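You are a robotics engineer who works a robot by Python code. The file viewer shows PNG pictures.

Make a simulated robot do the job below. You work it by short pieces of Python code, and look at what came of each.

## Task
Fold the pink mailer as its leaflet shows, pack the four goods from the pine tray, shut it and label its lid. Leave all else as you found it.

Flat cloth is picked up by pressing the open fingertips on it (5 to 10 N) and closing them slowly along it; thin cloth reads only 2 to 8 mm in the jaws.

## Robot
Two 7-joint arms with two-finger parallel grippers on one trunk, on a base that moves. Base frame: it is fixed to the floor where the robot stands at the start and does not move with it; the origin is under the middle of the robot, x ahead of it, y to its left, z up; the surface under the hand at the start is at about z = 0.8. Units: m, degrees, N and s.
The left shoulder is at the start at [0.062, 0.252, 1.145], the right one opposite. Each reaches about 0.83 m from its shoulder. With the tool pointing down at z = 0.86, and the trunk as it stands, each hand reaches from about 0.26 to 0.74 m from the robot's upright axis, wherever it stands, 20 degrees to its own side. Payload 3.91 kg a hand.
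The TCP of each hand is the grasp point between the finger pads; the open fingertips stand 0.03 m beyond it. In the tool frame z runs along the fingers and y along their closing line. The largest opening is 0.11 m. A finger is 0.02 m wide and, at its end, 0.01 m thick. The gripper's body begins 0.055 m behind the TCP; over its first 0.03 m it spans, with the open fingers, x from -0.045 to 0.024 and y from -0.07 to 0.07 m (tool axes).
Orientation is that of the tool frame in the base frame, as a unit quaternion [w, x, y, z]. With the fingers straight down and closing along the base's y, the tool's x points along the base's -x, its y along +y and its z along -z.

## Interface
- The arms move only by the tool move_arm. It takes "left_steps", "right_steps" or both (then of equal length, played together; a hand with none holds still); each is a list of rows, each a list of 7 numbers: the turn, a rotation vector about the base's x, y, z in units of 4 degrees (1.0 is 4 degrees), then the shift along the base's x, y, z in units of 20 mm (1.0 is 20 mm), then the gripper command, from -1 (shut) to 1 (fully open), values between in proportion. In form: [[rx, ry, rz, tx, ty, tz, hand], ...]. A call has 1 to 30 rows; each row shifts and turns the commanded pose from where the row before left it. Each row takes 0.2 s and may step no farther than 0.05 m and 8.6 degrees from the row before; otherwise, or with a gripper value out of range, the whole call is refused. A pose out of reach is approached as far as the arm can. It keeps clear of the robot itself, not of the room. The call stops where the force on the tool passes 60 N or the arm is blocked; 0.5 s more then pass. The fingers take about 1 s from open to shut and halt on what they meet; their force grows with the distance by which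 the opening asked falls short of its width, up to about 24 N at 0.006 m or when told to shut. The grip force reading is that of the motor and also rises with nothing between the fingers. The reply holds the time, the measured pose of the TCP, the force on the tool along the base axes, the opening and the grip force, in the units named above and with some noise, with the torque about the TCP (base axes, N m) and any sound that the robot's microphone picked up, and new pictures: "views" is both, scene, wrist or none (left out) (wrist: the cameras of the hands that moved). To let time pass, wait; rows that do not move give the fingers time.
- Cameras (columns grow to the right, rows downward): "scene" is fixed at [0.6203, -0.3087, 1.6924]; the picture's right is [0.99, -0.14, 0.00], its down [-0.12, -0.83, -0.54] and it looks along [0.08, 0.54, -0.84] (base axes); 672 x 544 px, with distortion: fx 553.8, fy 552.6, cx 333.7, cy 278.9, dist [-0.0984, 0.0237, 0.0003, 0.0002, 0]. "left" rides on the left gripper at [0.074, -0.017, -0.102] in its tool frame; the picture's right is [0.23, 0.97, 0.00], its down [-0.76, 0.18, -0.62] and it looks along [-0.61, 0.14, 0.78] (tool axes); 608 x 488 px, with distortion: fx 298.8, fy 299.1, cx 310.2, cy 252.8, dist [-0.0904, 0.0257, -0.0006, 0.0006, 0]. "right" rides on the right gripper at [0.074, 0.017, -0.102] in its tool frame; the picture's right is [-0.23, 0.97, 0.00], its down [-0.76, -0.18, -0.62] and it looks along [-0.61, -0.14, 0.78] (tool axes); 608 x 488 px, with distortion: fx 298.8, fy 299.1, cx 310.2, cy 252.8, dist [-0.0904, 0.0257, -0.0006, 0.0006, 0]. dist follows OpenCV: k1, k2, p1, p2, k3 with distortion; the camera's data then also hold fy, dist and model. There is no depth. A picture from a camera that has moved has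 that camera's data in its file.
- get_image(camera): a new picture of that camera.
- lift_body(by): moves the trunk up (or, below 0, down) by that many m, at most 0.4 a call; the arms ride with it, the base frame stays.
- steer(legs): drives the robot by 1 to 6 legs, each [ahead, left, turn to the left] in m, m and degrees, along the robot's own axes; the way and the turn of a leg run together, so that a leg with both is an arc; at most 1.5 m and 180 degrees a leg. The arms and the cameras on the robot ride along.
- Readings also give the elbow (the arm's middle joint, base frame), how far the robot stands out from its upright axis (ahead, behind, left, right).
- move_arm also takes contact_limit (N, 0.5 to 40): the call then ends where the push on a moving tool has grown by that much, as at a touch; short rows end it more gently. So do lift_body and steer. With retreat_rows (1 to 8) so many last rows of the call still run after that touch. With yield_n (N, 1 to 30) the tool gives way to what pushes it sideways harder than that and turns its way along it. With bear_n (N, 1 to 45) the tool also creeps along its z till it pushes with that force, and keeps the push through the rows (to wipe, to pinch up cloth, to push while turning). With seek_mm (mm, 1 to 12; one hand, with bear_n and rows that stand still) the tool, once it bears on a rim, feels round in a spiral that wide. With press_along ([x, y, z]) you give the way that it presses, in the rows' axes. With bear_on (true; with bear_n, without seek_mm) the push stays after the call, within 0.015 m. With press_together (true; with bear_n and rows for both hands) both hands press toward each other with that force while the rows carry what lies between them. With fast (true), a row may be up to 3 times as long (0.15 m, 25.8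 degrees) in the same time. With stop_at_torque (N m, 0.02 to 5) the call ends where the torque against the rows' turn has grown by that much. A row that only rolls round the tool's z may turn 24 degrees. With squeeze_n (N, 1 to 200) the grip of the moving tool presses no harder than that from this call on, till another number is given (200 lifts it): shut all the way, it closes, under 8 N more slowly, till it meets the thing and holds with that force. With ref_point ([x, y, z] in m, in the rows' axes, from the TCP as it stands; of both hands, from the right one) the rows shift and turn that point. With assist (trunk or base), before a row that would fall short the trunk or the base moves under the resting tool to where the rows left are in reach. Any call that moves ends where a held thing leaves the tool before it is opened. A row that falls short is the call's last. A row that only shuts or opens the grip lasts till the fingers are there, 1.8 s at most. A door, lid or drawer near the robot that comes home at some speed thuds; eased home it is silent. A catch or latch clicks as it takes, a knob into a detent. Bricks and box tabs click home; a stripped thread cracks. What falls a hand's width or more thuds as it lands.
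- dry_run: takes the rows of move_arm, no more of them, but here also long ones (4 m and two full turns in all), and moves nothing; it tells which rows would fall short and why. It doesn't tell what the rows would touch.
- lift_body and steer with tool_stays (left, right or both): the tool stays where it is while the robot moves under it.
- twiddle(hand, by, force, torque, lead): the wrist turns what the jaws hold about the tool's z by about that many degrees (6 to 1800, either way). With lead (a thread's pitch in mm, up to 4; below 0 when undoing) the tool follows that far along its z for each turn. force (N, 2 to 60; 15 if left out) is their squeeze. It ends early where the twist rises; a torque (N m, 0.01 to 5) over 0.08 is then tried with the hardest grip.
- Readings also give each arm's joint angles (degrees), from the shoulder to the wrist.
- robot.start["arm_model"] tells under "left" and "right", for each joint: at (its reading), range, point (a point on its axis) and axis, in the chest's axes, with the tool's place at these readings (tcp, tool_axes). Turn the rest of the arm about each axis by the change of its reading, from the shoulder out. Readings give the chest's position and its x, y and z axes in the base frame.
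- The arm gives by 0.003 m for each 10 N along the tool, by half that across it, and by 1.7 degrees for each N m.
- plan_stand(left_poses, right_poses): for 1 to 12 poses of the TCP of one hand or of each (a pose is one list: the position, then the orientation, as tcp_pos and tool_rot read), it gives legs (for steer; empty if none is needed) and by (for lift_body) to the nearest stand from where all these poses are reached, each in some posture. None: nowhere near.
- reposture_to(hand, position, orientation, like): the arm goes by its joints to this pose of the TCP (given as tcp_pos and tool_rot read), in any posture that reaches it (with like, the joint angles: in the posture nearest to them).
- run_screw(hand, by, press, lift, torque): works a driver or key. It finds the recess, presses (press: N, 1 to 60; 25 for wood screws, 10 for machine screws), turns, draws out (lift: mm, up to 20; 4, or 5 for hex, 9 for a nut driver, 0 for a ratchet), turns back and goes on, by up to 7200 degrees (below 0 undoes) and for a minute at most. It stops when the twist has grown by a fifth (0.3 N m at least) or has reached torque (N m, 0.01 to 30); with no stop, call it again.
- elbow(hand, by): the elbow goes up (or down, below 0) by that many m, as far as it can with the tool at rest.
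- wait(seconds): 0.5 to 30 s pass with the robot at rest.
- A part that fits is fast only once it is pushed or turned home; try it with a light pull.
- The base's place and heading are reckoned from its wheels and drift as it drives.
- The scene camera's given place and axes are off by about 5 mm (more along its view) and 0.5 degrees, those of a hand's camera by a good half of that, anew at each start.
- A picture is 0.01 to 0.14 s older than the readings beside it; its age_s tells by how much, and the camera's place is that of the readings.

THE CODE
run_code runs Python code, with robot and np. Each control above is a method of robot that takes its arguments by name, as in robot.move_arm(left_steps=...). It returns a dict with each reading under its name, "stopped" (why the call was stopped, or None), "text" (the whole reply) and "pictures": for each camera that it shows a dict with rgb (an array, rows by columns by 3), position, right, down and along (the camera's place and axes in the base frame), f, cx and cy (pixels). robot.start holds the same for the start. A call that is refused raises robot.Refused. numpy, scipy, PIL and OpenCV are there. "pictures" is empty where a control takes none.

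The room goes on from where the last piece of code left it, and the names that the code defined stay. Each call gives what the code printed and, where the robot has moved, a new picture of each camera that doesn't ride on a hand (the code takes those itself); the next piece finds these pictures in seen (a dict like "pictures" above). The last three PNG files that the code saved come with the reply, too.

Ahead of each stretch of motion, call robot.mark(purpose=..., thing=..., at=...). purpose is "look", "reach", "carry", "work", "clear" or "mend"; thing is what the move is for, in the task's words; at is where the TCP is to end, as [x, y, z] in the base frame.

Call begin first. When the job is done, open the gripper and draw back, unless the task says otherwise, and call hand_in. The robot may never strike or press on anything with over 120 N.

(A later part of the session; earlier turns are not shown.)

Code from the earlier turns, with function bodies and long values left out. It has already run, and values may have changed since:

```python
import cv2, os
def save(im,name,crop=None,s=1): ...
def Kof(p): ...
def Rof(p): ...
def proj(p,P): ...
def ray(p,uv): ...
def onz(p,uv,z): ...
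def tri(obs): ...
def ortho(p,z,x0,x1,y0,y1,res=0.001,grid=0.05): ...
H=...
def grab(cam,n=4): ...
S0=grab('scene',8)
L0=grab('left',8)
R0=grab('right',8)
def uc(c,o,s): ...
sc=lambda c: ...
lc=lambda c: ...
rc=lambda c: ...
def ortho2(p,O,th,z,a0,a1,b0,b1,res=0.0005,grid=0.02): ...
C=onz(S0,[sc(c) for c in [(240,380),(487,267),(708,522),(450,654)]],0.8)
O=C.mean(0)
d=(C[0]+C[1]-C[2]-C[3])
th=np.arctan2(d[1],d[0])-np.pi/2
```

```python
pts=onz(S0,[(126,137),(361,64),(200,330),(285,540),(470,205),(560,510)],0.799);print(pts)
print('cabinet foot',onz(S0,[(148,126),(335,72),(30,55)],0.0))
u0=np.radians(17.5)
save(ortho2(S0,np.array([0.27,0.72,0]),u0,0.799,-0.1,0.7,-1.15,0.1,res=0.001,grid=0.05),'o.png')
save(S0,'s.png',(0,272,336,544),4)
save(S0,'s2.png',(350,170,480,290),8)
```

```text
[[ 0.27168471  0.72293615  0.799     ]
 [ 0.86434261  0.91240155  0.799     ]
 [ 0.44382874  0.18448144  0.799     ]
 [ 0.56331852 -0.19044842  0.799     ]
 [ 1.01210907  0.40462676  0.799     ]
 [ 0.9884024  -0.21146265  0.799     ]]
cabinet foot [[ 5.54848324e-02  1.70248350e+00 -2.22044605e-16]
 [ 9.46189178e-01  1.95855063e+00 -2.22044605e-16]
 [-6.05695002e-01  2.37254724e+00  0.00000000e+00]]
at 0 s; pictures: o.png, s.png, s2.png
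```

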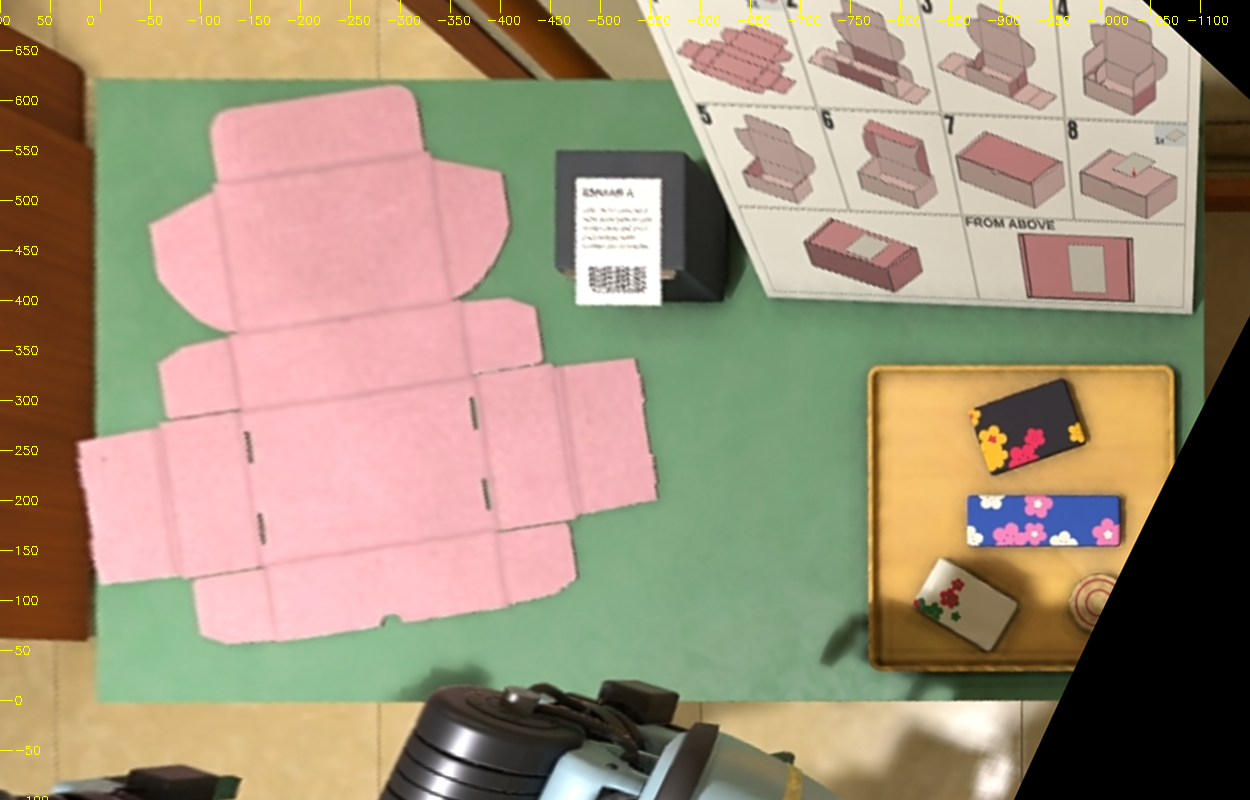

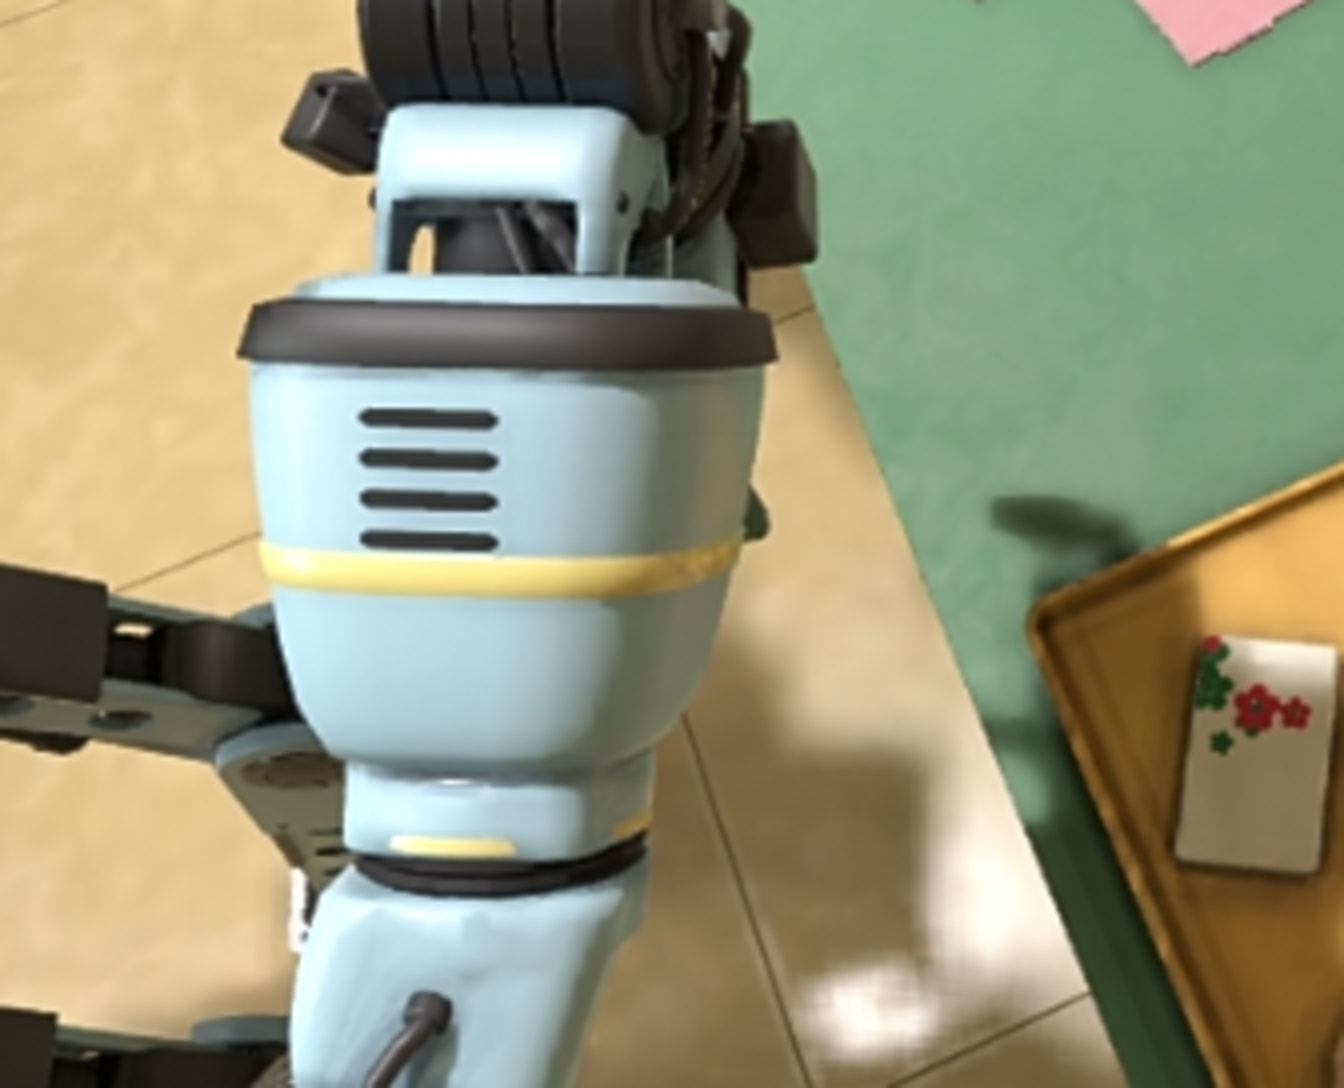

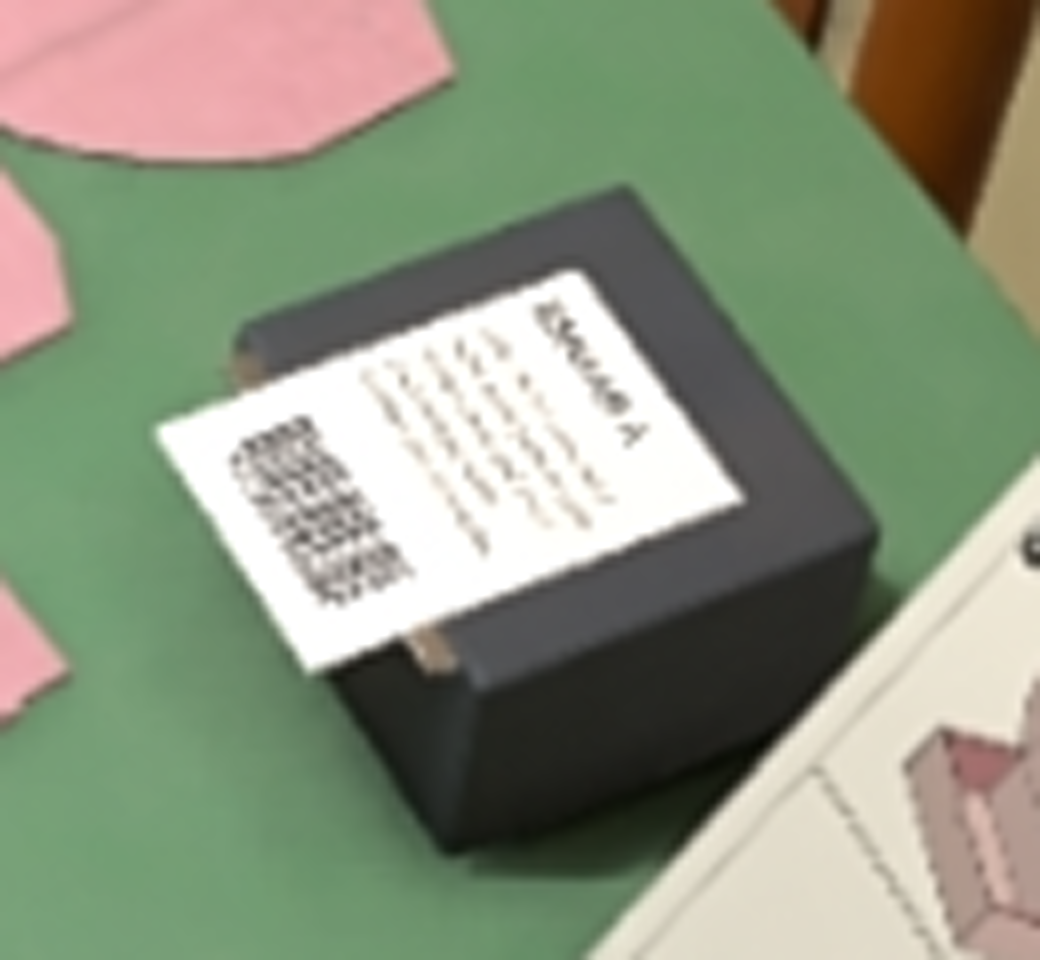

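```python
from scipy.spatial.transform import Rotation as Rot, Slerp
from scipy.optimize import least_squares
np.set_printoptions(precision=3,suppress=True,linewidth=160)
AM=robot.start['arm_model']
def rz(d): return Rot.from_euler('z',d,degrees=True).as_matrix()
def rax(ax,d): ax=np.array(ax,float);return Rot.from_rotvec(ax/np.linalg.norm(ax)*np.radians(d)).as_matrix()
def un(v): v=np.array(v,float);return v/np.linalg.norm(v)
def q2R(q): return Rot.from_quat([q[1],q[2],q[3],q[0]]).as_matrix()
def R2q(R): q=Rot.from_matrix(R).as_quat();return [q[3],q[0],q[1],q[2]]
class Fr:
    def __init__(s,o,R): s.o=np.array(o,float);s.R=np.array(R,float)
    def p(s,*a): return s.o+(np.array(a[0] if len(a)==1 else a,float)/1000)@s.R.T
    def inv(s,P): return (np.array(P,float)-s.o)@s.R*1000
    def sub(s,u,v,yaw,h=0): return Fr(s.p(u,v,h),s.R@rz(yaw))
    def rot(s,z,y):
        z=un(z);y=np.array(y,float);y=un(y-z*(y@z));return s.R@np.array([np.cross(y,z),y,z]).T
    def pose(s,p,z,y): return (s.p(p),s.rot(z,y))
T=Fr([0.27,0.72,0.799],rz(17.5))
def fk(h,q,chest):
    m=AM[h];R=np.eye(3);t=np.zeros(3);pts=[];axs=[]
    for i in range(7):
        p=np.array(m['point'][i]);a=np.array(m['axis'][i]);a=a/np.linalg.norm(a)
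        pts.append(R@p+t);axs.append(R@a)
        Ri=Rot.from_rotvec(a*np.radians(q[i]-m['at'][i])).as_matrix()
        t=R@(p-Ri@p)+t;R=R@Ri
    cp,cR=chest
    P=cp+cR@(R@np.array(m['tcp'])+t);Rt=cR@R@np.array(m['tool_axes']).T
    return P,Rt,cp+np.array(pts)@cR.T,np.array(axs)@cR.T
def chest_of(r): return (np.array(r['chest position']),np.array(r['chest axes']).T)
def ik(h,pose,q0,chest,it=60):
    q=np.array(q0,float);rg=np.array(AM[h]['range']);mid=rg.mean(1);hw=(rg[:,1]-rg[:,0])/2
    for k in range(it):
        P,R,pts,axs=fk(h,q,chest)
        e=np.r_[pose[0]-P,0.3*Rot.from_matrix(pose[1]@R.T).as_rotvec()]
        J=np.r_[np.cross(axs,P-pts).T,0.3*axs.T]
        Ji=J.T@np.linalg.inv(J@J.T+1e-4*np.eye(6))
        x=(q-mid)/hw;g=-0.05*x**7 if k<it-10 else 0*x
        dq=Ji@e+(np.eye(7)-Ji@J)@g
        dq*=min(1,0.25/max(1e-9,np.abs(dq).max()))
        q=np.clip(q+np.degrees(dq),rg[:,0],rg[:,1])
    return q,np.linalg.norm(e)*1000
ST=robot.start
for h in ['left','right']:
    P,R,pts,_=fk(h,ST[h+'_joint angles'],chest_of(ST));print(P,ST[h+'_tcp_pos'],np.linalg.norm(pts[5]-P),np.linalg.norm(pts[1]-pts[3]),np.linalg.norm(pts[5]-pts[3]))
    print((pts-P)@R)
# box model, mm in the box frame; each panel: parent, hinge point, hinge axis (valley fold positive), outline
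def mir(o): return [(a,-b) for a,b in o]
ear=[(81,116),(81,191),(138,191),(150,166),(153,116)]
earF=[(-a,b) for a,b in ear]
dust=[(157,109),(160,122),(172,143),(195,162),(222,179),(276,179),(298,109)]
PAN={'base':(None,None,None,[(-77,-120),(-77,120),(77,120),(77,-120)]),
'F':('base',(-77,0),(0,1,0),[(-77,-116),(-77,116),(-156,116),(-156,-116)]),
'B':('base',(77,0),(0,-1,0),[(77,-116),(77,116),(155,116),(155,-116)]),
'lid':('B',(155,0),(0,-1,0),[(155,-109),(155,109),(305,109),(305,-109)]),
'tuck':('lid',(305,0),(0,-1,0),[(305,-104),(305,104),(360,104),(373,98),(378,85),(378,-85),(373,-98),(360,-104)]),
'dL':('lid',(0,109),(1,0,0),dust),'dR':('lid',(0,-109),(-1,0,0),mir(dust)),
'eBL':('B',(0,116),(1,0,0),ear),'eBR':('B',(0,-116),(-1,0,0),mir(ear)),
'eFL':('F',(0,116),(1,0,0),earF),'eFR':('F',(0,-116),(-1,0,0),mir(earF))}
for s,n in [(1,'L'),(-1,'R')]:
    PAN['o'+n]=('base',(0,120*s),(s,0,0),[(-78,120*s),(78,120*s),(78,199*s),(-78,199*s)])
    PAN['t'+n]=('o'+n,(0,199*s),(s,0,0),[(-75,199*s),(75,199*s),(75,206*s),(-75,206*s)])
    PAN['i'+n]=('t'+n,(0,206*s),(s,0,0),[(-74,206*s),(74,206*s),(72,282*s),(-72,282*s)])
def boxtf(ang):
    tf={}
    for n,(par,hp,ax,o) in PAN.items():
        if par is None: tf[n]=(np.eye(3),np.array([0,0,1.0]));continue
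        R,t=tf[par];Ri=rax(ax,ang.get(n,0));p=np.array([*hp,0.])
        tf[n]=(R@Ri,R@(p-Ri@p)+t)
    return tf
def bpt(ang,n,a,b,h=0):
    R,t=boxtf(ang)[n];return R@np.array([a,b,h],float)+t
def overlay(p,B,ang,crop=None,s=3,col=(0,0,255),extra=None):
    a=p['rgb'];o=(0,0)
    if crop: a=a[crop[1]:crop[3],crop[0]:crop[2]];o=crop[:2]
    a=cv2.resize(a,None,fx=s,fy=s,interpolation=cv2.INTER_CUBIC)
    polys=[]
    if B is not None:
      for n,(R,t) in boxtf(ang).items():
        ol=np.array(PAN[n][3],float);ol=np.c_[ol,np.zeros(len(ol))]@R.T+t
        polys.append(B.p(np.r_[ol,ol[:1]]))
    for ol in polys+(extra or []):
        ol=np.concatenate([np.linspace(ol[i],ol[i+1],8) for i in range(len(ol)-1)])
        c=(ol-p['position'])@Rof(p).T;ok=(c[:,2]>0.02)&(np.hypot(c[:,0],c[:,1])<1.6*c[:,2])
        uv=(proj(p,ol)-o+0.5)*s-0.5
        for i in range(len(uv)-1):
            if ok[i] and ok[i+1]: cv2.line(a,tuple((uv[i]*8).astype(int)),tuple((uv[i+1]*8).astype(int)),col,1,cv2.LINE_AA,3)
    return a
B=Fr([O[0],O[1],0.799],rz(np.degrees(th)));print(T.inv(B.o))
save(overlay(S0,B,{},(140,70,480,310),4),'box.png')
save(S0,'s.png',(0,50,130,260),6)
```

```text
[0.282 0.384 0.949] [0.2819, 0.3851, 0.9486] 0.18994520588278913 0.3341286491890351 0.3086547998635953
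[[ 0.22  -0.202 -0.196]
 [ 0.22  -0.132 -0.197]
 [ 0.232 -0.036 -0.173]
 [ 0.231  0.193 -0.12 ]
 [ 0.142  0.145 -0.141]
 [ 0.    -0.    -0.19 ]
 [ 0.    -0.    -0.135]]
[0.464 0.023 1.041] [0.465, 0.0223, 1.0409] 0.18999124219779798 0.3341349323346994 0.30859994518344963
[[ 0.402 -0.205 -0.103]
 [ 0.402 -0.275 -0.103]
 [ 0.304 -0.283 -0.088]
 [ 0.071 -0.273 -0.064]
 [ 0.028 -0.187 -0.101]
 [ 0.    -0.    -0.19 ]
 [-0.    -0.    -0.135]]
[ 229.609 -269.009    0.   ]
at 0 s; pictures: box.png, s.png
```

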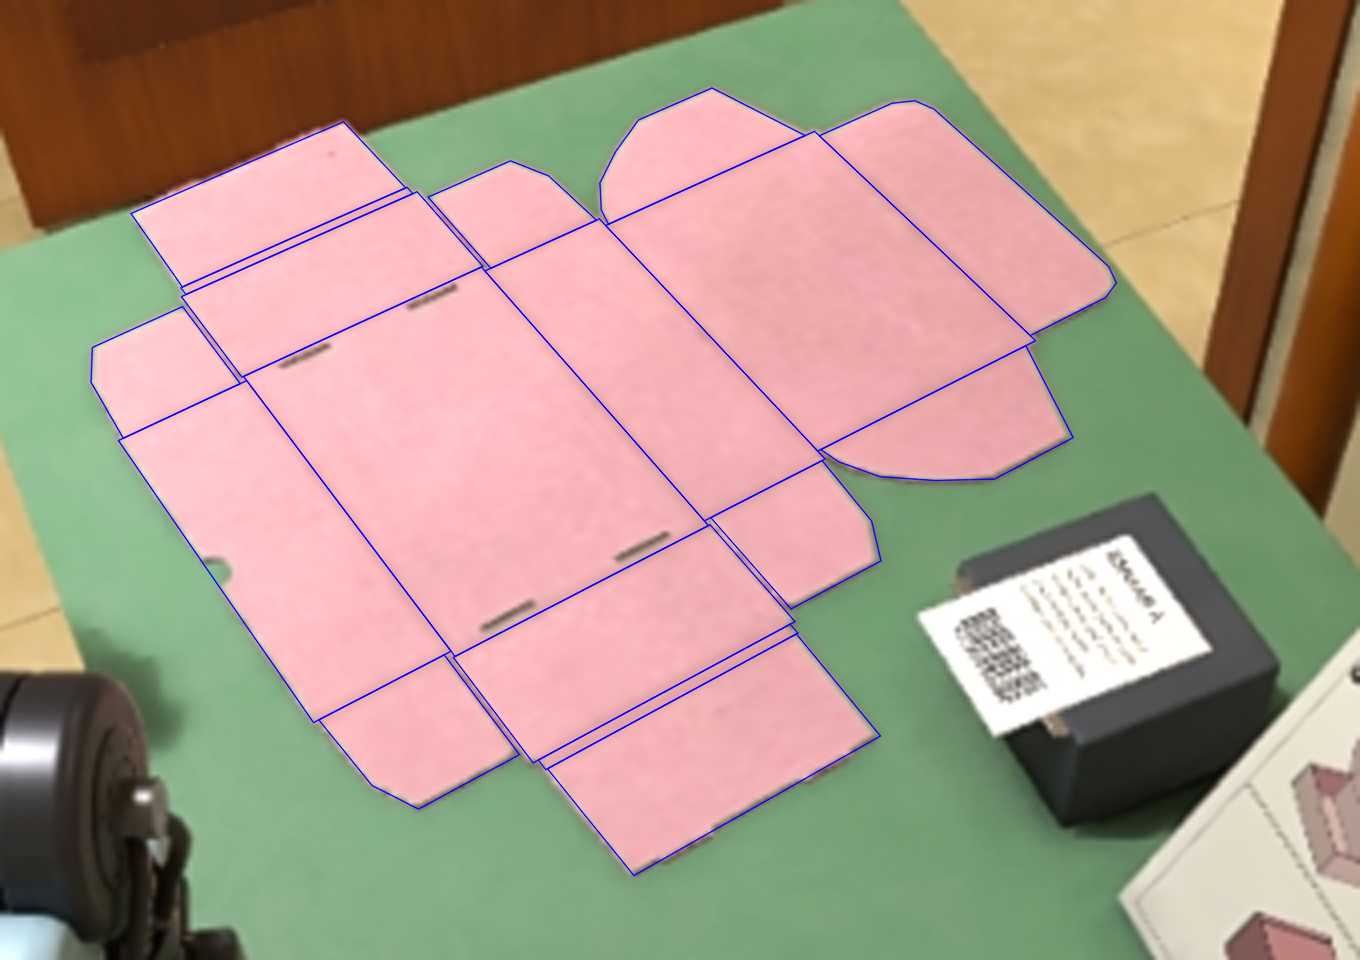

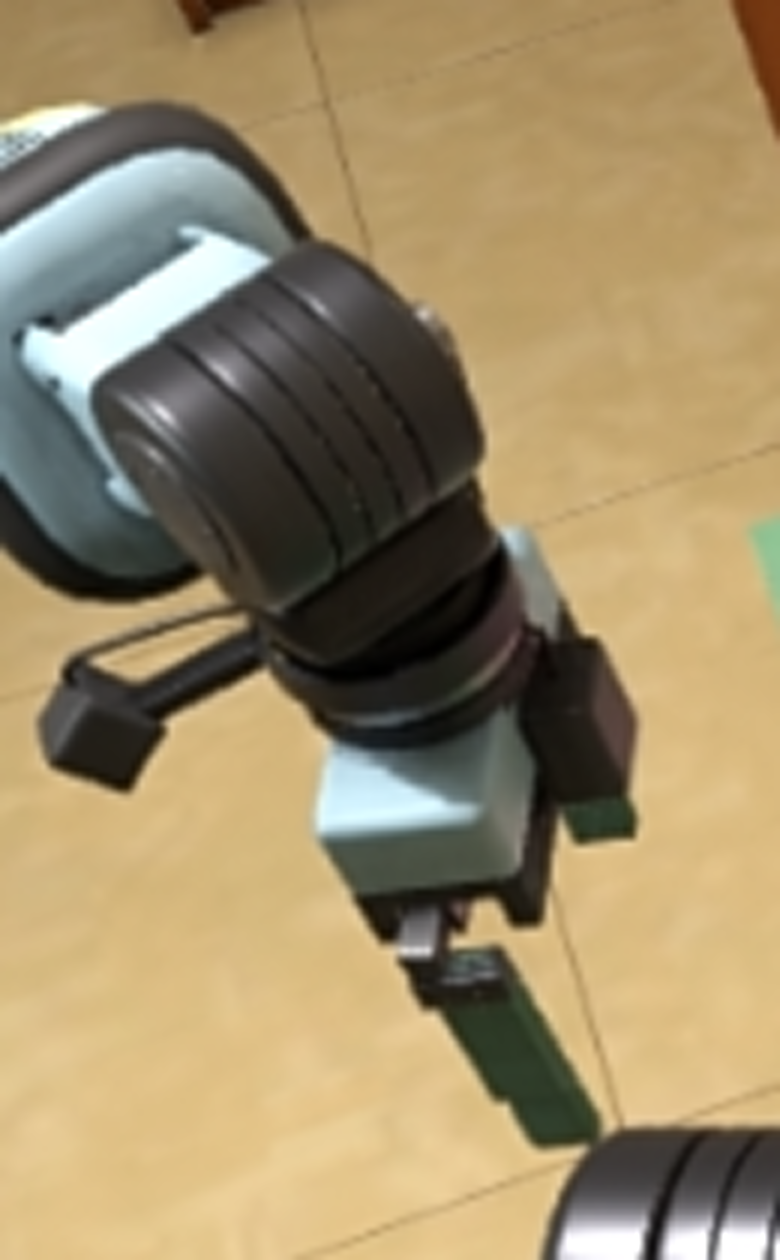

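```python
from matplotlib.path import Path as MPath
```

```text
Traceback (most recent call last):
  File "code7", line 2, in <module>
    from matplotlib.path import Path as MPath
ModuleNotFoundError: No module named 'matplotlib'
at 0 s; pictures: none, as the robot has not moved
```

```python
def boxpts(x0,x1,y0,y1,z0,z1,d=6):
    g=[np.linspace(a,b,max(2,int(np.ceil((b-a)/d))+1)) for a,b in [(x0,x1),(y0,y1),(z0,z1)]]
    P=np.stack(np.meshgrid(*g,indexing='ij'),-1).reshape(-1,3)
    m=(P[:,0]==x0)|(P[:,0]==x1)|(P[:,1]==y0)|(P[:,1]==y1)|(P[:,2]==z0)|(P[:,2]==z1)
    return P[m]
def sph(c,r,n=200):
    i=np.arange(n)+.5;ph=np.arccos(1-2*i/n);t=np.pi*(1+5**.5)*i
    return np.array(c)+r*np.c_[np.cos(t)*np.sin(ph),np.sin(t)*np.sin(ph),np.cos(ph)]
def handpts(h,w):
    f=np.r_[boxpts(-10,10,w/2,w/2+10,5,30,4),boxpts(-10,10,w/2,w/2+15,-45,5,5),boxpts(-14,14,w/2,w/2+15,-55,-42)]
    cy=-18 if h=='left' else 18
    return {'f+':f,'f-':f*[1,-1,1],'body':np.r_[boxpts(-24,24,-60,60,-115,-55),boxpts(-45,-24,-24,24,-110,-58)],
      'cam':np.r_[sph((80,cy,-110),20),np.linspace((30,0,-135),(80,cy,-115),10)],'wrist':np.r_[sph((0,0,-135),40,300),sph((0,0,-190),55,400)]}
def polydist(P,ol):
    ol=np.array(ol,float);A=ol;Bq=np.roll(ol,-1,0);E=Bq-A
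    D=P[:,None,:2]-A[None];t=np.clip((D*E).sum(-1)/(E*E).sum(-1),0,1)
    d=np.linalg.norm(D-t[...,None]*E,axis=-1).min(1)
    cr=E[None,:,0]*D[...,1]-E[None,:,1]*D[...,0]
    ins=(cr>=-1e-6).all(1)|(cr<=1e-6).all(1)
    d[ins]=0
    return np.hypot(d,P[:,2])
def clear(h,pose,w,B,ang,thr=15,skip=()):
    out={};tf=boxtf(ang)
    for k,P in handpts(h,w).items():
        W=pose[0]+P@pose[1].T/1000
        t=T.inv(W);dt=np.linalg.norm(np.c_[np.maximum(0,-t[:,0]),np.maximum(0,t[:,1]),np.maximum(0,t[:,2])],axis=1)
        ins=dt==0
        dt=dt.min() if not ins.any() else -np.minimum(np.minimum(t[ins,0],-t[ins,1]),-t[ins,2]).max()
        if dt<thr: out[k+':table']=round(dt)
        Pb=B.inv(W)
        for n,(R,tt) in tf.items():
            if n in skip: continue
            d=polydist((Pb-tt)@R,PAN[n][3]).min()
            if d<thr: out[k+':'+n]=round(d)
    return out
def chest_at(u,v,dz=0,yaw=0):
    o=T.p(u,v,0);o[2]=0;R=rz(17.5+yaw)
    return (o+R@np.array([0.046,0,1.1544+dz]),R@np.array(ST['chest axes']).T)
def earpose(B,thw,eps,gam,s=48,t=45,side=1,flip=1,dn=0):
    ang={'B':thw,'eBL':eps};R,tt=boxtf(ang)['eBL']
    e1=R[:,1];e2=R[:,0];n=R[:,2];G=R@np.array([77+s,116+t,dn])+tt
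    g=np.radians(gam);z=-(np.cos(g)*e1+np.sin(g)*e2)
    return B.pose(G,z,n*flip)
Bt=T.sub(65,-140,-5)
ch=chest_at(-420,-150)
for flip in [1,-1]:
  q=ST['left_joint angles']
  for thw,eps,gam in [(0,25,-10),(20,25,-5),(45,22,5),(70,15,15),(90,8,22),(105,3,28),(120,0,32)]:
    po=earpose(Bt,thw,eps,gam,flip=flip);q,e=ik('left',po,q,ch,100)
    print(flip,thw,Bt.inv(po[0]),po[1][:,0]@Bt.R,q.round(),round(e,1),clear('left',po,4,Bt,{'B':thw,'eBL':eps},skip=('eBL',)))
```

```text
1 0 [125.    156.784  20.018] [0.985 0.157 0.073] [-66. 147.  46.  55.  23.  55. -39.] 88.0 {'f+:table': 9, 'f+:B': 14, 'f-:table': -4, 'f-:B': 14, 'body:iL': 12}
1 20 [115.601 156.784  35.288] [0.924 0.079 0.375] [-66. 147.  45.  62.  29.  52. -62.] 42.0 {'f+:B': 14, 'f-:table': 10, 'f-:B': 14}
1 45 [ 99.021 157.723  46.861] [ 0.728 -0.081  0.681] [-66. 147.  44.  66.  30.  53. -87.] 10.3 {'f+:B': 14, 'f-:B': 14}
1 70 [ 82.473 159.467  50.089] [ 0.393 -0.25   0.885] [ -65.  147.   43.   68.   28.   55. -111.] 0.0 {'f+:B': 14, 'f-:B': 14}
1 90 [ 70.737 160.562  49.   ] [ 0.052 -0.371  0.927] [ -64.  145.   44.   72.   23.   52. -129.] 0.0 {'f+:B': 14, 'f-:B': 14}
1 105 [ 62.302 160.938  46.755] [-0.205 -0.469  0.859] [ -63.  141.   46.   79.   16.   43. -141.] 0.0 {'f+:B': 14, 'f-:B': 14}
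1 120 [ 53.    161.     42.569] [-0.424 -0.53   0.734] [ -66.  135.   53.   87.   11.   32. -154.] 0.0 {'f+:B': 14, 'f+:oL': 14, 'f-:B': 14}
-1 0 [125.    156.784  20.018] [-0.985 -0.157 -0.073] [-66. 144.  74.  61. 164. -49. -22.] 177.0 {'f+:table': -4, 'f+:B': 14, 'f-:table': 9, 'f-:B': 14, 'body:iL': 12}
-1 20 [115.601 156.784  35.288] [-0.924 -0.079 -0.375] [-66. 139.  77.  69. 164. -44. -42.] 184.8 {'f+:table': 10, 'f+:B': 14, 'f-:B': 14}
-1 45 [ 99.021 157.723  46.861] [-0.728  0.081 -0.681] [-66. 137.  77.  73. 164. -45. -65.] 184.3 {'f+:B': 14, 'f-:B': 14}
-1 70 [ 82.473 159.467  50.089] [-0.393  0.25  -0.885] [-66. 136.  76.  74. 164. -48. -90.] 167.0 {'f+:B': 14, 'f-:B': 14, 'cam:iL': 1}
-1 90 [ 70.737 160.562  49.   ] [-0.052  0.371 -0.927] [ -66.  135.   73.   76.  164.  -47. -109.] 139.6 {'f+:B': 14, 'f-:B': 14, 'cam:iL': 0}
-1 105 [ 62.302 160.938  46.755] [ 0.205  0.469 -0.859] [ -66.  134.   69.   81.  164.  -41. -123.] 105.4 {'f+:B': 14, 'f-:B': 14, 'cam:iL': 4}
-1 120 [ 53.    161.     42.569] [ 0.424  0.53  -0.734] [ -66.  131.   68.   89.  164.  -31. -138.] 105.3 {'f+:B': 14, 'f-:B': 14, 'f-:oL': 14, 'cam:iL': 9}
at 0 s; pictures: none, as the robot has not moved
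```

```python
def iks(h,pose,ch):
    best=None
    for sd in ([50,30,-30,70,30,-40,0],[40,40,0,80,-40,-30,60],[60,20,-60,80,80,-60,-60],[40,50,-20,60,-90,40,90]):
        q,e=ik(h,pose,sd,ch,100)
        rg=np.array(AM[h]['range']);m=np.min(np.minimum(q-rg[:,0],rg[:,1]-q))
        if best is None or (round(e),-m)<(round(best[1]),-best[2]): best=(q,e,m)
    return best
for su,sv,dz in [(-400,-140,0),(-400,-140,-0.1)]:
 ch=chest_at(su,sv,dz)
 for flip in [1,-1]:
  q=None
  for thw,eps,gam in [(0,25,-10),(45,22,5),(90,8,22),(120,0,32)]:
    po=earpose(Bt,thw,eps,gam,flip=flip)
    if q is None: q,e,m=iks('left',po,ch)
    else: q,e=ik('left',po,q,ch,100)
    print(dz,flip,thw,q.round(),round(e,1),T.inv(fk('left',q,ch)[2][3]).round())
```

```text
0 1 0 [ 66.  24. -34.  62. -77.  71.   3.] 0.0 [-117.  234.  126.]
0 1 45 [ 60.  28. -30.  73. -74.  69. -34.] 0.0 [-146.  256.  112.]
0 1 90 [ 59.  31. -31.  79. -74.  72. -76.] 0.0 [-157.  272.  114.]
0 1 120 [ 52.  36. -31.  92. -84.  61. -97.] 0.0 [-189.  297.  110.]
0 -1 0 [ 67.  26. -38.  62. 106. -69.   3.] 0.0 [-115.  242.  133.]
0 -1 45 [ 60.  28. -29.  73. 105. -70. -34.] 0.0 [-147.  253.  110.]
0 -1 90 [ 57.  29. -27.  79. 102. -74. -76.] 0.0 [-159.  263.  106.]
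0 -1 120 [ 50.  33. -26.  92.  93. -65. -97.] 0.0 [-194.  283.   97.]
-0.1 1 0 [ 71.  30. -34.  75. -76.  72.  18.] 0.0 [-108.  263.   54.]
-0.1 1 45 [ 66.  33. -30.  84. -73.  69. -19.] 0.0 [-132.  280.   42.]
-0.1 1 90 [ 65.  36. -30.  89. -73.  73. -62.] 0.0 [-140.  294.   46.]
-0.1 1 120 [ 60.  41. -31. 101. -82.  64. -83.] 0.0 [-167.  319.   46.]
-0.1 -1 0 [ 72.  31. -37.  75. 106. -70.  18.] 0.0 [-107.  270.   61.]
-0.1 -1 45 [ 65.  32. -29.  84. 106. -70. -19.] 0.0 [-133.  277.   39.]
-0.1 -1 90 [ 63.  33. -26.  89. 104. -75. -61.] 0.0 [-142.  284.   37.]
-0.1 -1 120 [ 58.  38. -26. 101.  94. -68. -82.] 0.0 [-169.  305.   31.]
at 0 s; pictures: none, as the robot has not moved
```

```python
cur=dict(ST)
def upd(r,show=True):
    global cur
    cur={**cur,**{k:v for k,v in r.items() if k!='pictures'}}
    if show: print(r['text'])
    return r
def leg_to(u,v,yaw=0):
    x,y,hd=cur['robot x, y, heading'];tg=T.p(u,v,0)[:2]-[x,y];dt=17.5+yaw-hd
    d=rz(-(hd+dt/2))[:2,:2]@tg;k=np.sinc(dt/360)
    return [float(d[0]/k),float(d[1]/k),float(dt)]
lg=leg_to(-410,-140);print(lg)
robot.mark(purpose='reach',thing='pink mailer',at=B.p(0,-40,28).tolist())
r=upd(robot.steer(legs=[lg]))
```

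```text
[-0.004841306439012472, 0.4721773835392453, 17.4]
clock: 4.5
left_tcp_pos: [0.0765, 0.9262, 0.9486]
left_tool_rot: [0.001, -0.152, 0.988, -0.001]
left_force: [0.3, 0.0, -0.1]
left_torque: [0.01, -0.03, 0.0]
left_opening: 0.1099
left_grip_force: 0.1
left_joint angles: [-1.0, 74.4, 32.3, 143.8, 85.3, -103.7, 45.6]
left_elbow: [-0.2006, 1.0409, 1.068]
right_tcp_pos: [0.3579, 0.6354, 1.042]
right_tool_rot: [0.0, -0.15, 0.989, 0.0]
right_force: [-0.2, 0.9, -0.3]
right_torque: [-0.03, -0.04, 0.0]
right_opening: 0.1101
right_grip_force: 0.0
right_joint angles: [106.9, 4.2, -63.8, 90.0, 80.0, -115.2, 81.5]
right_elbow: [0.3726, 0.3549, 1.1043]
trunk travel left (down, up): [-0.408, 0.106]
robot x, y, heading: [-0.0777, 0.4765, 17.1]
stands out: [0.512, 0.288, 0.654, 0.32]
chest position: [-0.0368, 0.4879, 1.154]
chest axes: [[0.8583, 0.2677, -0.4377], [-0.2982, 0.9545, -0.001], [0.4175, 0.1314, 0.8991]]
at 5 s; pictures: scene
```

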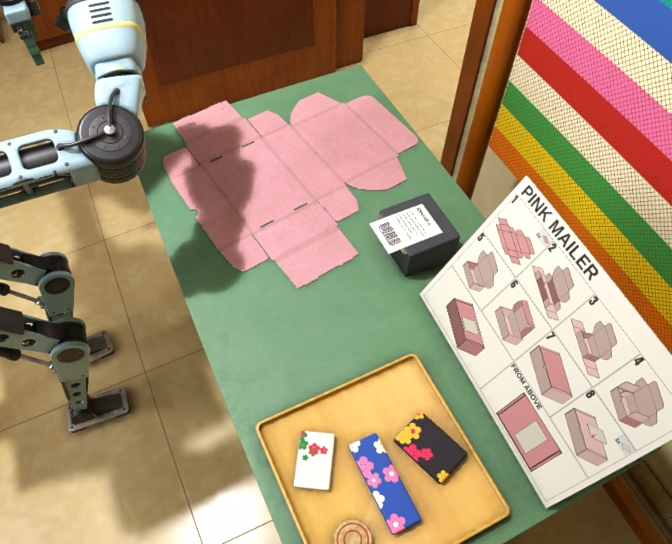

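```python
S1=grab('scene');L1=grab('left');R1=grab('right')
tab=[T.p([[0,0,0],[620,0,0],[620,-1105,0],[0,-1105,0],[0,0,0]])]
tabf=[np.concatenate([np.linspace(tab[0][i],tab[0][i+1],20) for i in range(4)])]
save(overlay(R1,B,{},None,2,extra=tabf),'r.png');save(overlay(L1,B,{},None,2,extra=tabf),'l.png')
print(T.inv(cur['left_tcp_pos']),T.inv(cur['right_tcp_pos']))
```

```text
[-122.539  254.843  149.6  ] [  58.392 -107.116  243.   ]
at 5 s; pictures: r.png, l.png
```

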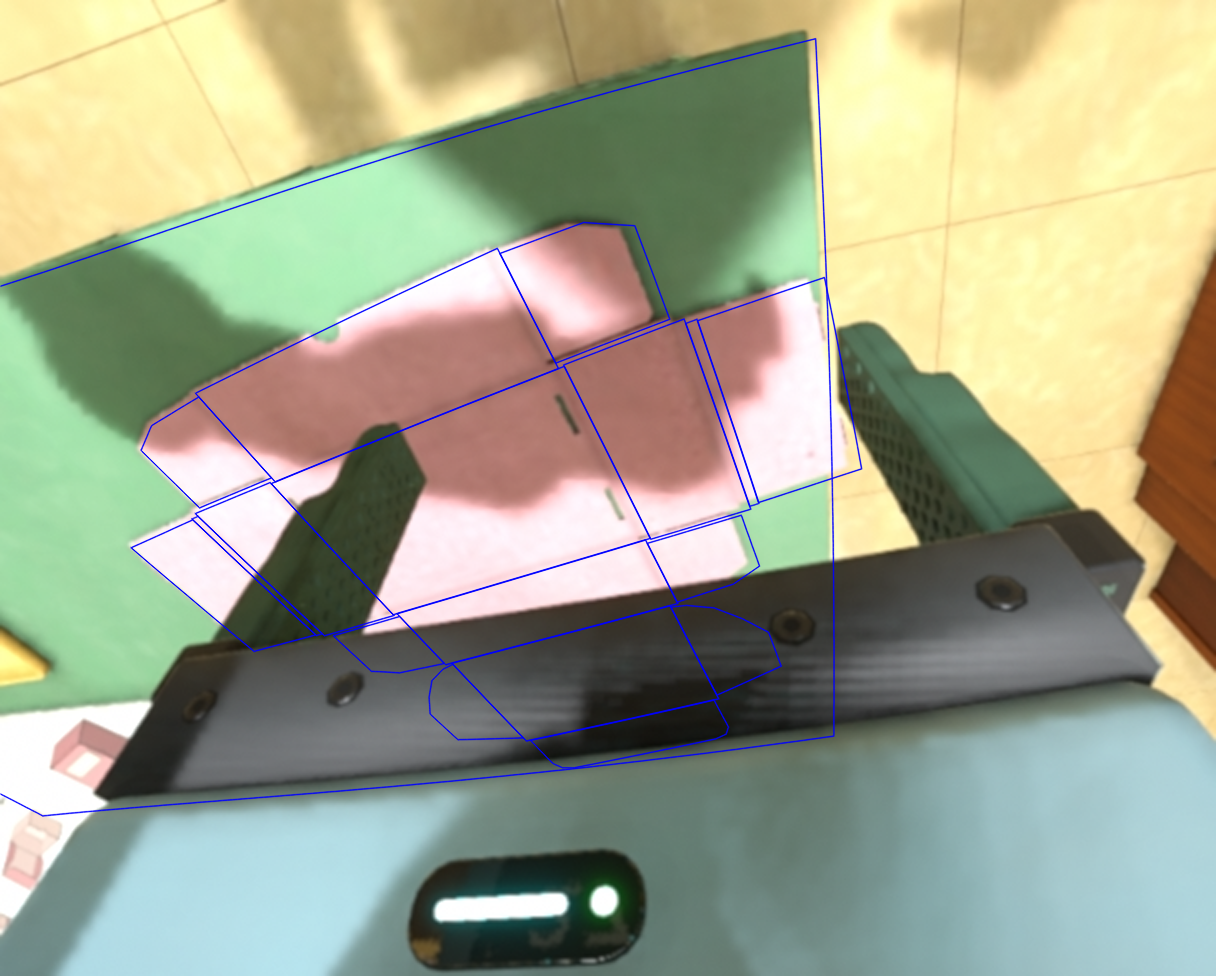

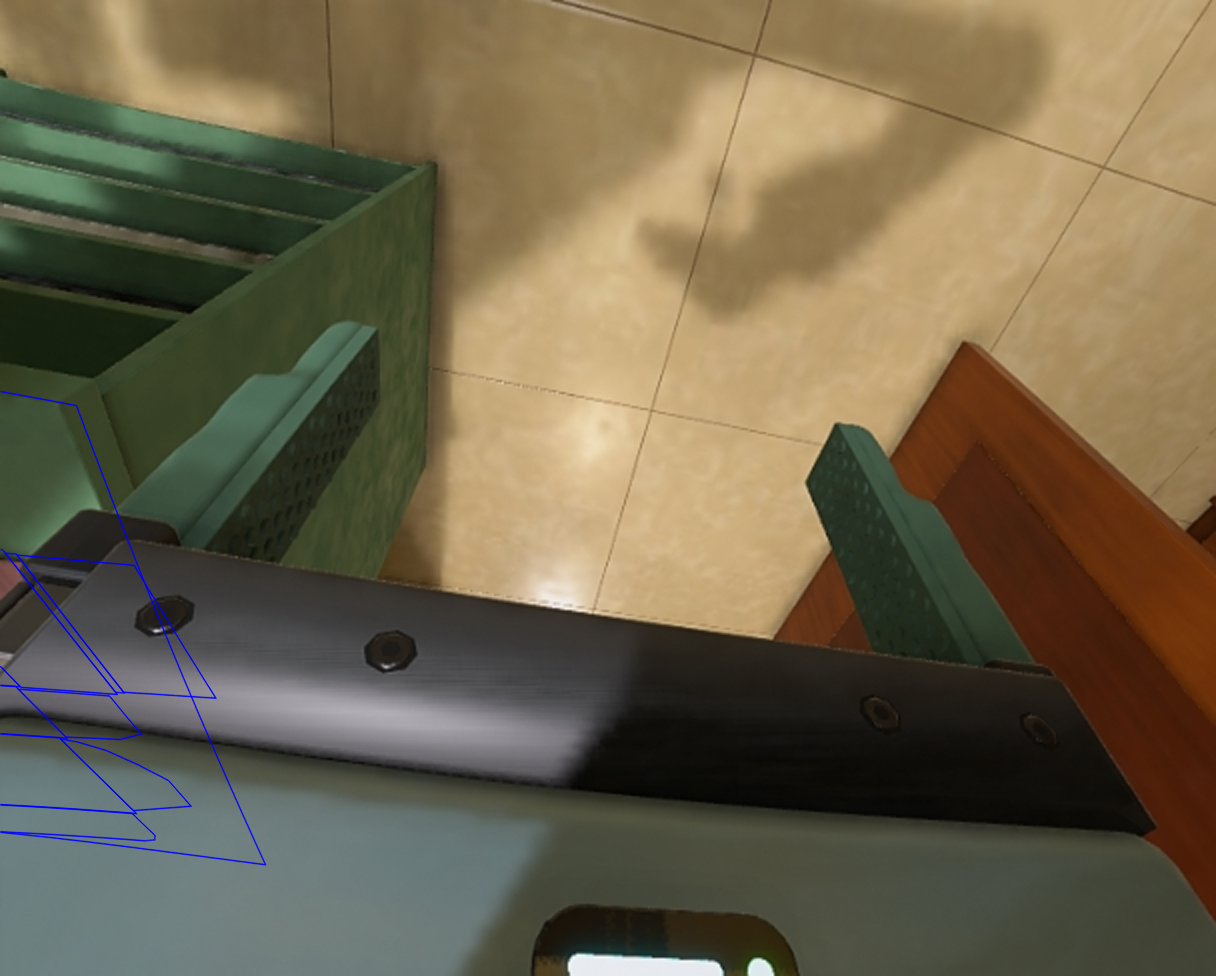

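```python
save(ortho2(R1,B.o,th,0.8,-0.22,0.18,-0.32,0.32),'o.png')
save(ortho2(S0,B.o,th,0.8,-0.22,0.18,-0.32,0.32),'o2.png')
```

```text
at 5 s; pictures: o.png, o2.png
```

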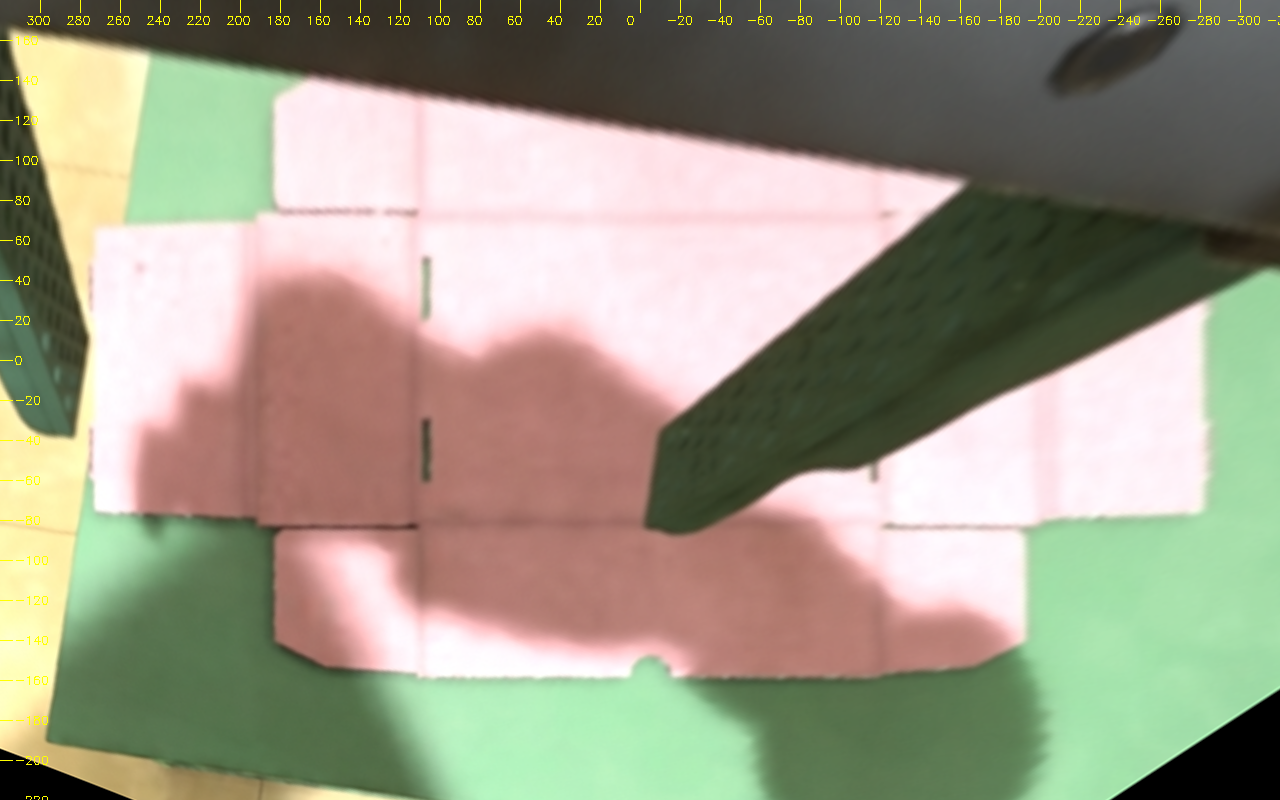

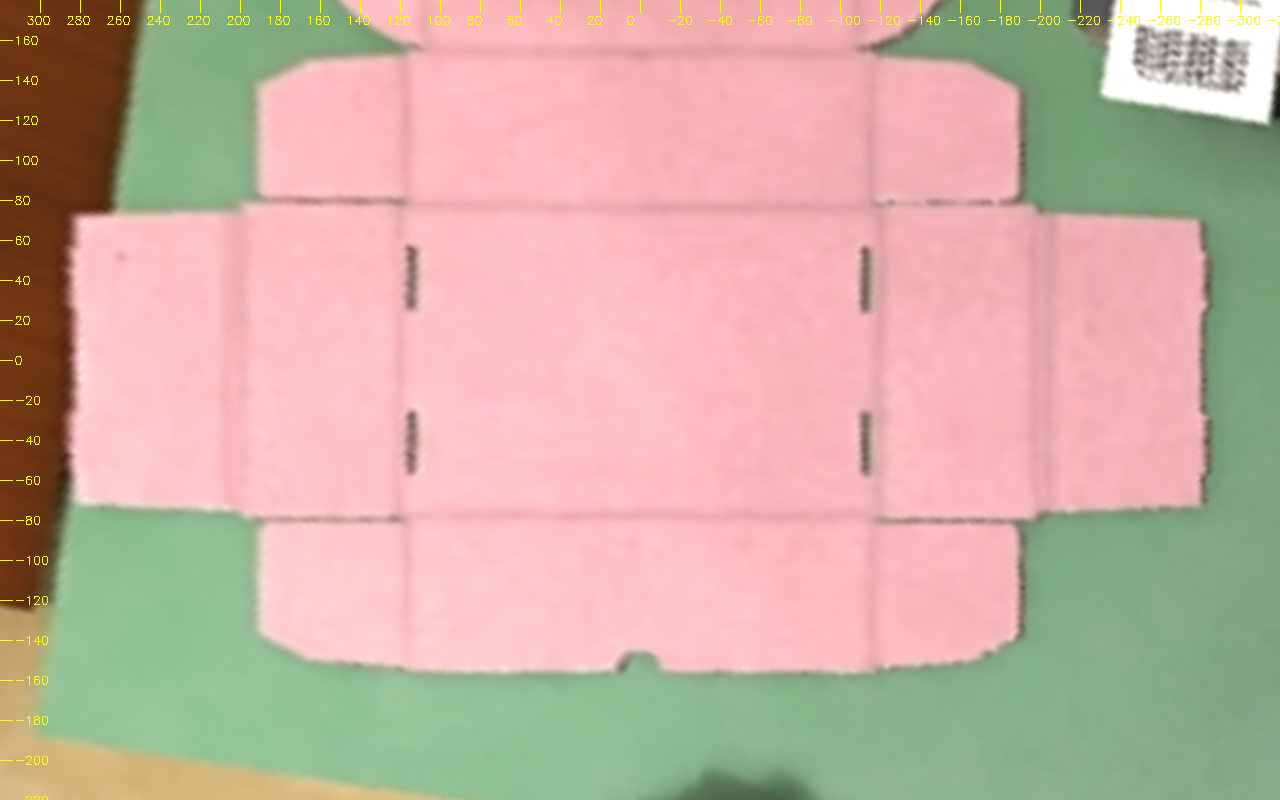

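```python
from scipy.interpolate import PchipInterpolator, CubicSpline
GR={'left':110.,'right':110.}
def now(h): return (np.array(cur[h+'_tcp_pos']),q2R(cur[h+'_tool_rot']))
def dense(h,wps,start=None):
    P0,R0_=start or now(h)
    Ps=[P0];Rs=[R0_];Ws=[GR[h]]
    for w in wps:
        Ps.append(np.array(w[0]));Rs.append(w[1]);Ws.append(w[2] if len(w)>2 else Ws[-1])
    return np.array(Ps),Rot.from_matrix(np.array(Rs)),np.array(Ws,float)
def sample(h,wps,v,w,n=None,smooth=True,start=None):
    Ps,Rs,Ws=dense(h,wps,start)
    dl=np.linalg.norm(np.diff(Ps,axis=0),axis=1)*1000/v
    da=np.degrees((Rs[1:]*Rs[:-1].inv()).magnitude())/w
    dw=np.abs(np.diff(Ws))/22
    seg=np.maximum(np.maximum(np.maximum(dl,da),dw),0.05);s=np.r_[0,np.cumsum(seg)]
    if n is None: n=max(1,int(np.ceil(s[-1]*(1.2 if s[-1]>4 else 1))))
    t=np.arange(1,n+1)/n
    if n>5:
        vel=np.minimum(1,np.minimum(np.arange(1,n+1),np.arange(n,0,-1))/2.5);t=np.cumsum(vel)/vel.sum()
    t=np.minimum(t*s[-1],s[-1])
    P=PchipInterpolator(s,Ps)(t) if smooth and len(s)>2 else np.stack([np.interp(t,s,Ps[:,i]) for i in range(3)],1)
    return np.r_[Ps[:1],P],Rot.concatenate([Rs[0],Slerp(s,Rs)(t)]),np.interp(t,s,Ws)
def torows(P,R,W):
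    return np.c_[np.degrees((R[1:]*R[:-1].inv()).as_rotvec())/4,np.diff(P,axis=0)/0.02,np.clip(W/55-1,-1,1)]
def plan(L=None,R=None,v=35,w=7,smooth=True,n=None):
    hs={h:x for h,x in (('left',L),('right',R)) if x}
    n=n or max(len(sample(h,x,v,w,None,smooth)[2]) for h,x in hs.items())
    for k in range(40):
        S={h:sample(h,x,v,w,n,smooth) for h,x in hs.items()};rows={h:torows(*s) for h,s in S.items()}
        if all(np.linalg.norm(r[:,:3],axis=1).max()<2.1 and np.linalg.norm(r[:,3:6],axis=1).max()<2.45 for r in rows.values()): break
        n+=1
    return S,rows
def brief(r,hs=('left','right')):
    s='t=%s stop=%s'%(r.get('clock'),r['stopped'])
    for h in hs:
        s+='\n %s T%s B%s F%s Tq%s w=%.1f g=%s q=%s'%(h[0],T.inv(cur[h+'_tcp_pos']).round(1),B.inv(cur[h+'_tcp_pos']).round(1),(np.array(cur[h+'_force'])@B.R).round(1),(np.array(cur[h+'_torque'])@B.R).round(2),cur[h+'_opening']*1000,cur[h+'_grip_force'],np.round(cur[h+'_joint angles']).astype(int))
    known=('clock','left_','right_','trunk tr','robot x','stands','chest')
    ex=[l for l in r['text'].split('\n') if l.strip() and not l.startswith(known)]
    print(s,*ex,sep='\n ')
def dry(L=None,R=None,**k):
    S,rows=plan(L,R,**k);n=len(next(iter(rows.values())))
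    if n>30: S,rows={},{h:torows(*sample(h,x,35,7,30)) for h,x in (('left',L),('right',R)) if x}
    print(n,'rows:',robot.dry_run(**{h+'_steps':r.tolist() for h,r in rows.items()})['text'])
def go(L=None,R=None,v=35,w=7,smooth=True,n=None,hold=0,quiet=False,**kw):
    S,rows=plan(L,R,v,w,smooth,n)
    if hold: rows={h:np.r_[r,np.tile(np.r_[np.zeros(6),r[-1,6]],(hold,1))] for h,r in rows.items()}
    n=len(next(iter(rows.values())));k=int(np.ceil(n/30));m=int(np.ceil(n/k))
    for i in range(0,n,m):
        r=upd(robot.move_arm(**{h+'_steps':x[i:i+m].tolist() for h,x in rows.items()},**kw),False)
        for h,x in rows.items(): GR[h]=(x[i:i+m][-1,6]+1)*55
        if r['stopped']: break
    if not quiet: brief(r)
    return r
def chk(h,wps,ang,thr=12,skip=(),v=35,w=7,Bx=None):
    P,R,W=sample(h,wps,v,w);out={}
    for i in range(len(W)):
        for k,d in clear(h,(P[i+1],R[i+1].as_matrix()),W[i],Bx or B,ang,thr,skip).items():
            if k not in out or d<out[k][0]: out[k]=(d,i)
    print(h,len(W),out)
def at(F,pt,R,tp): return (F.p(pt)-R@np.array(tp)/1000,R)
def leanR(F,lean): return F.rot((np.sin(np.radians(lean)),0,-np.cos(np.radians(lean))),(0,1,0))
B=B.sub(-4,-4,0)
Rh=leanR(B,40)
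pre=at(B,(-15,-40,14),Rh,(10,0,30))
Lw=earpose(Bt,0,25,-10,s=50,t=160,flip=-1)
Rw=[(*at(B,(-50,0,100),leanR(B,28),(10,0,30)),90),(*pre,80)]
Lp=[(*Lw,40)]
print(Bt.inv(Lw[0]))
chk('left',Lp,{},Bx=Bt,thr=30);chk('right',Rw,{},thr=30)
dry(Lp,Rw)
```

```text
[127.    261.009  68.619]
left 13 {}
right 12 {'f+:table': (14, 11), 'f+:base': (13, 11), 'f-:table': (14, 11), 'f-:base': (13, 11)}
13 rows: left hand would fall short: row 11, 12, 13 (row 11: joint 1, 5 at its end (1 is at the shoulder); short by 0.01 m and 2.0 degrees; another posture of the arm reaches the last pose; with assist the robot looks for a place from which the rows are in reach)
at 5 s; pictures: scene
```

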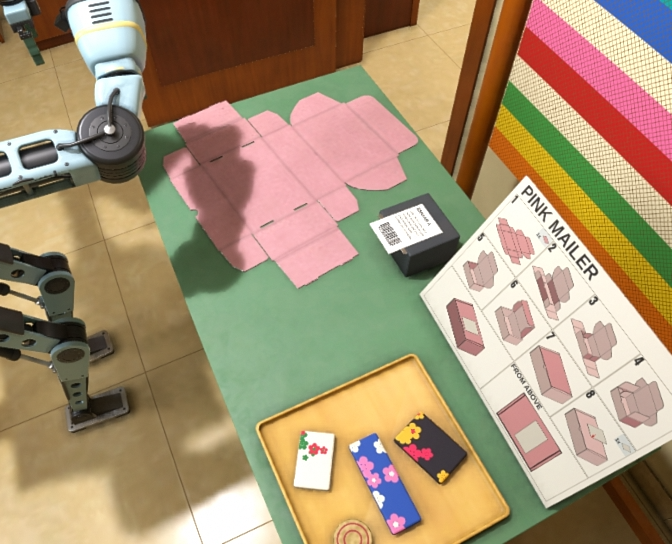

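```python
q,e=ik('left',Lw,[60,35,-38,70,106,-75,3],chest_of(cur),100);print(q,e)
robot.mark(purpose='reach',thing='pink mailer, left back ear',at=Lw[0].tolist())
r=upd(robot.reposture_to(hand='left',position=Lw[0].tolist(),orientation=R2q(Lw[1]),like=q.tolist()),False);brief(r)
robot.mark(purpose='reach',thing='pink mailer',at=pre[0].tolist())
r=go(R=Rw)
R2=grab('right',2);L2=grab('left',2)
save(overlay(R2,B,{},None,2,extra=tabf),'r.png');save(overlay(L2,B,{},None,2,extra=tabf),'l.png')
```

```text
[ 73.011  31.389 -32.123  54.556 108.511 -81.216   0.327] 1.589009089883323e-13
t=8.0 stop=None
 l T[214.3 109.   68.5] B[ 46.8 379.9  68.5] F[-0.4 -0.3  0.9] Tq[-0.    0.04  0.  ] w=109.9 g=0.1 q=[ 72  30 -28  54 105 -83   1]
 r T[  59.2 -109.2  242.3] B[-139.9  188.1  242.3] F[ 0.9 -0.4  0.3] Tq[ 0.02 -0.01 -0.02] w=110.1 g=0.0 q=[ 107    4  -64   90   80 -115   81]
t=11.1 stop=None
 l T[214.1 109.4  68.6] B[ 46.6 380.3  68.6] F[ 0.4 -0.2 -0.4] Tq[0.   0.03 0.03] w=109.9 g=0.1 q=[ 72  30 -28  55 105 -83   1]
 r T[ 206.1 -315.2   43.8] B[-26.3 -38.   43.8] F[-0.1 -0.4  0.1] Tq[-0.02  0.02 -0.01] w=79.9 g=0.1 q=[ 93  41 -86 100  36 -59  62]
 right joints allow a turn about the tool's z of: [180.0, -280.0]
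at 11 s; pictures: scene, r.png, l.png
```

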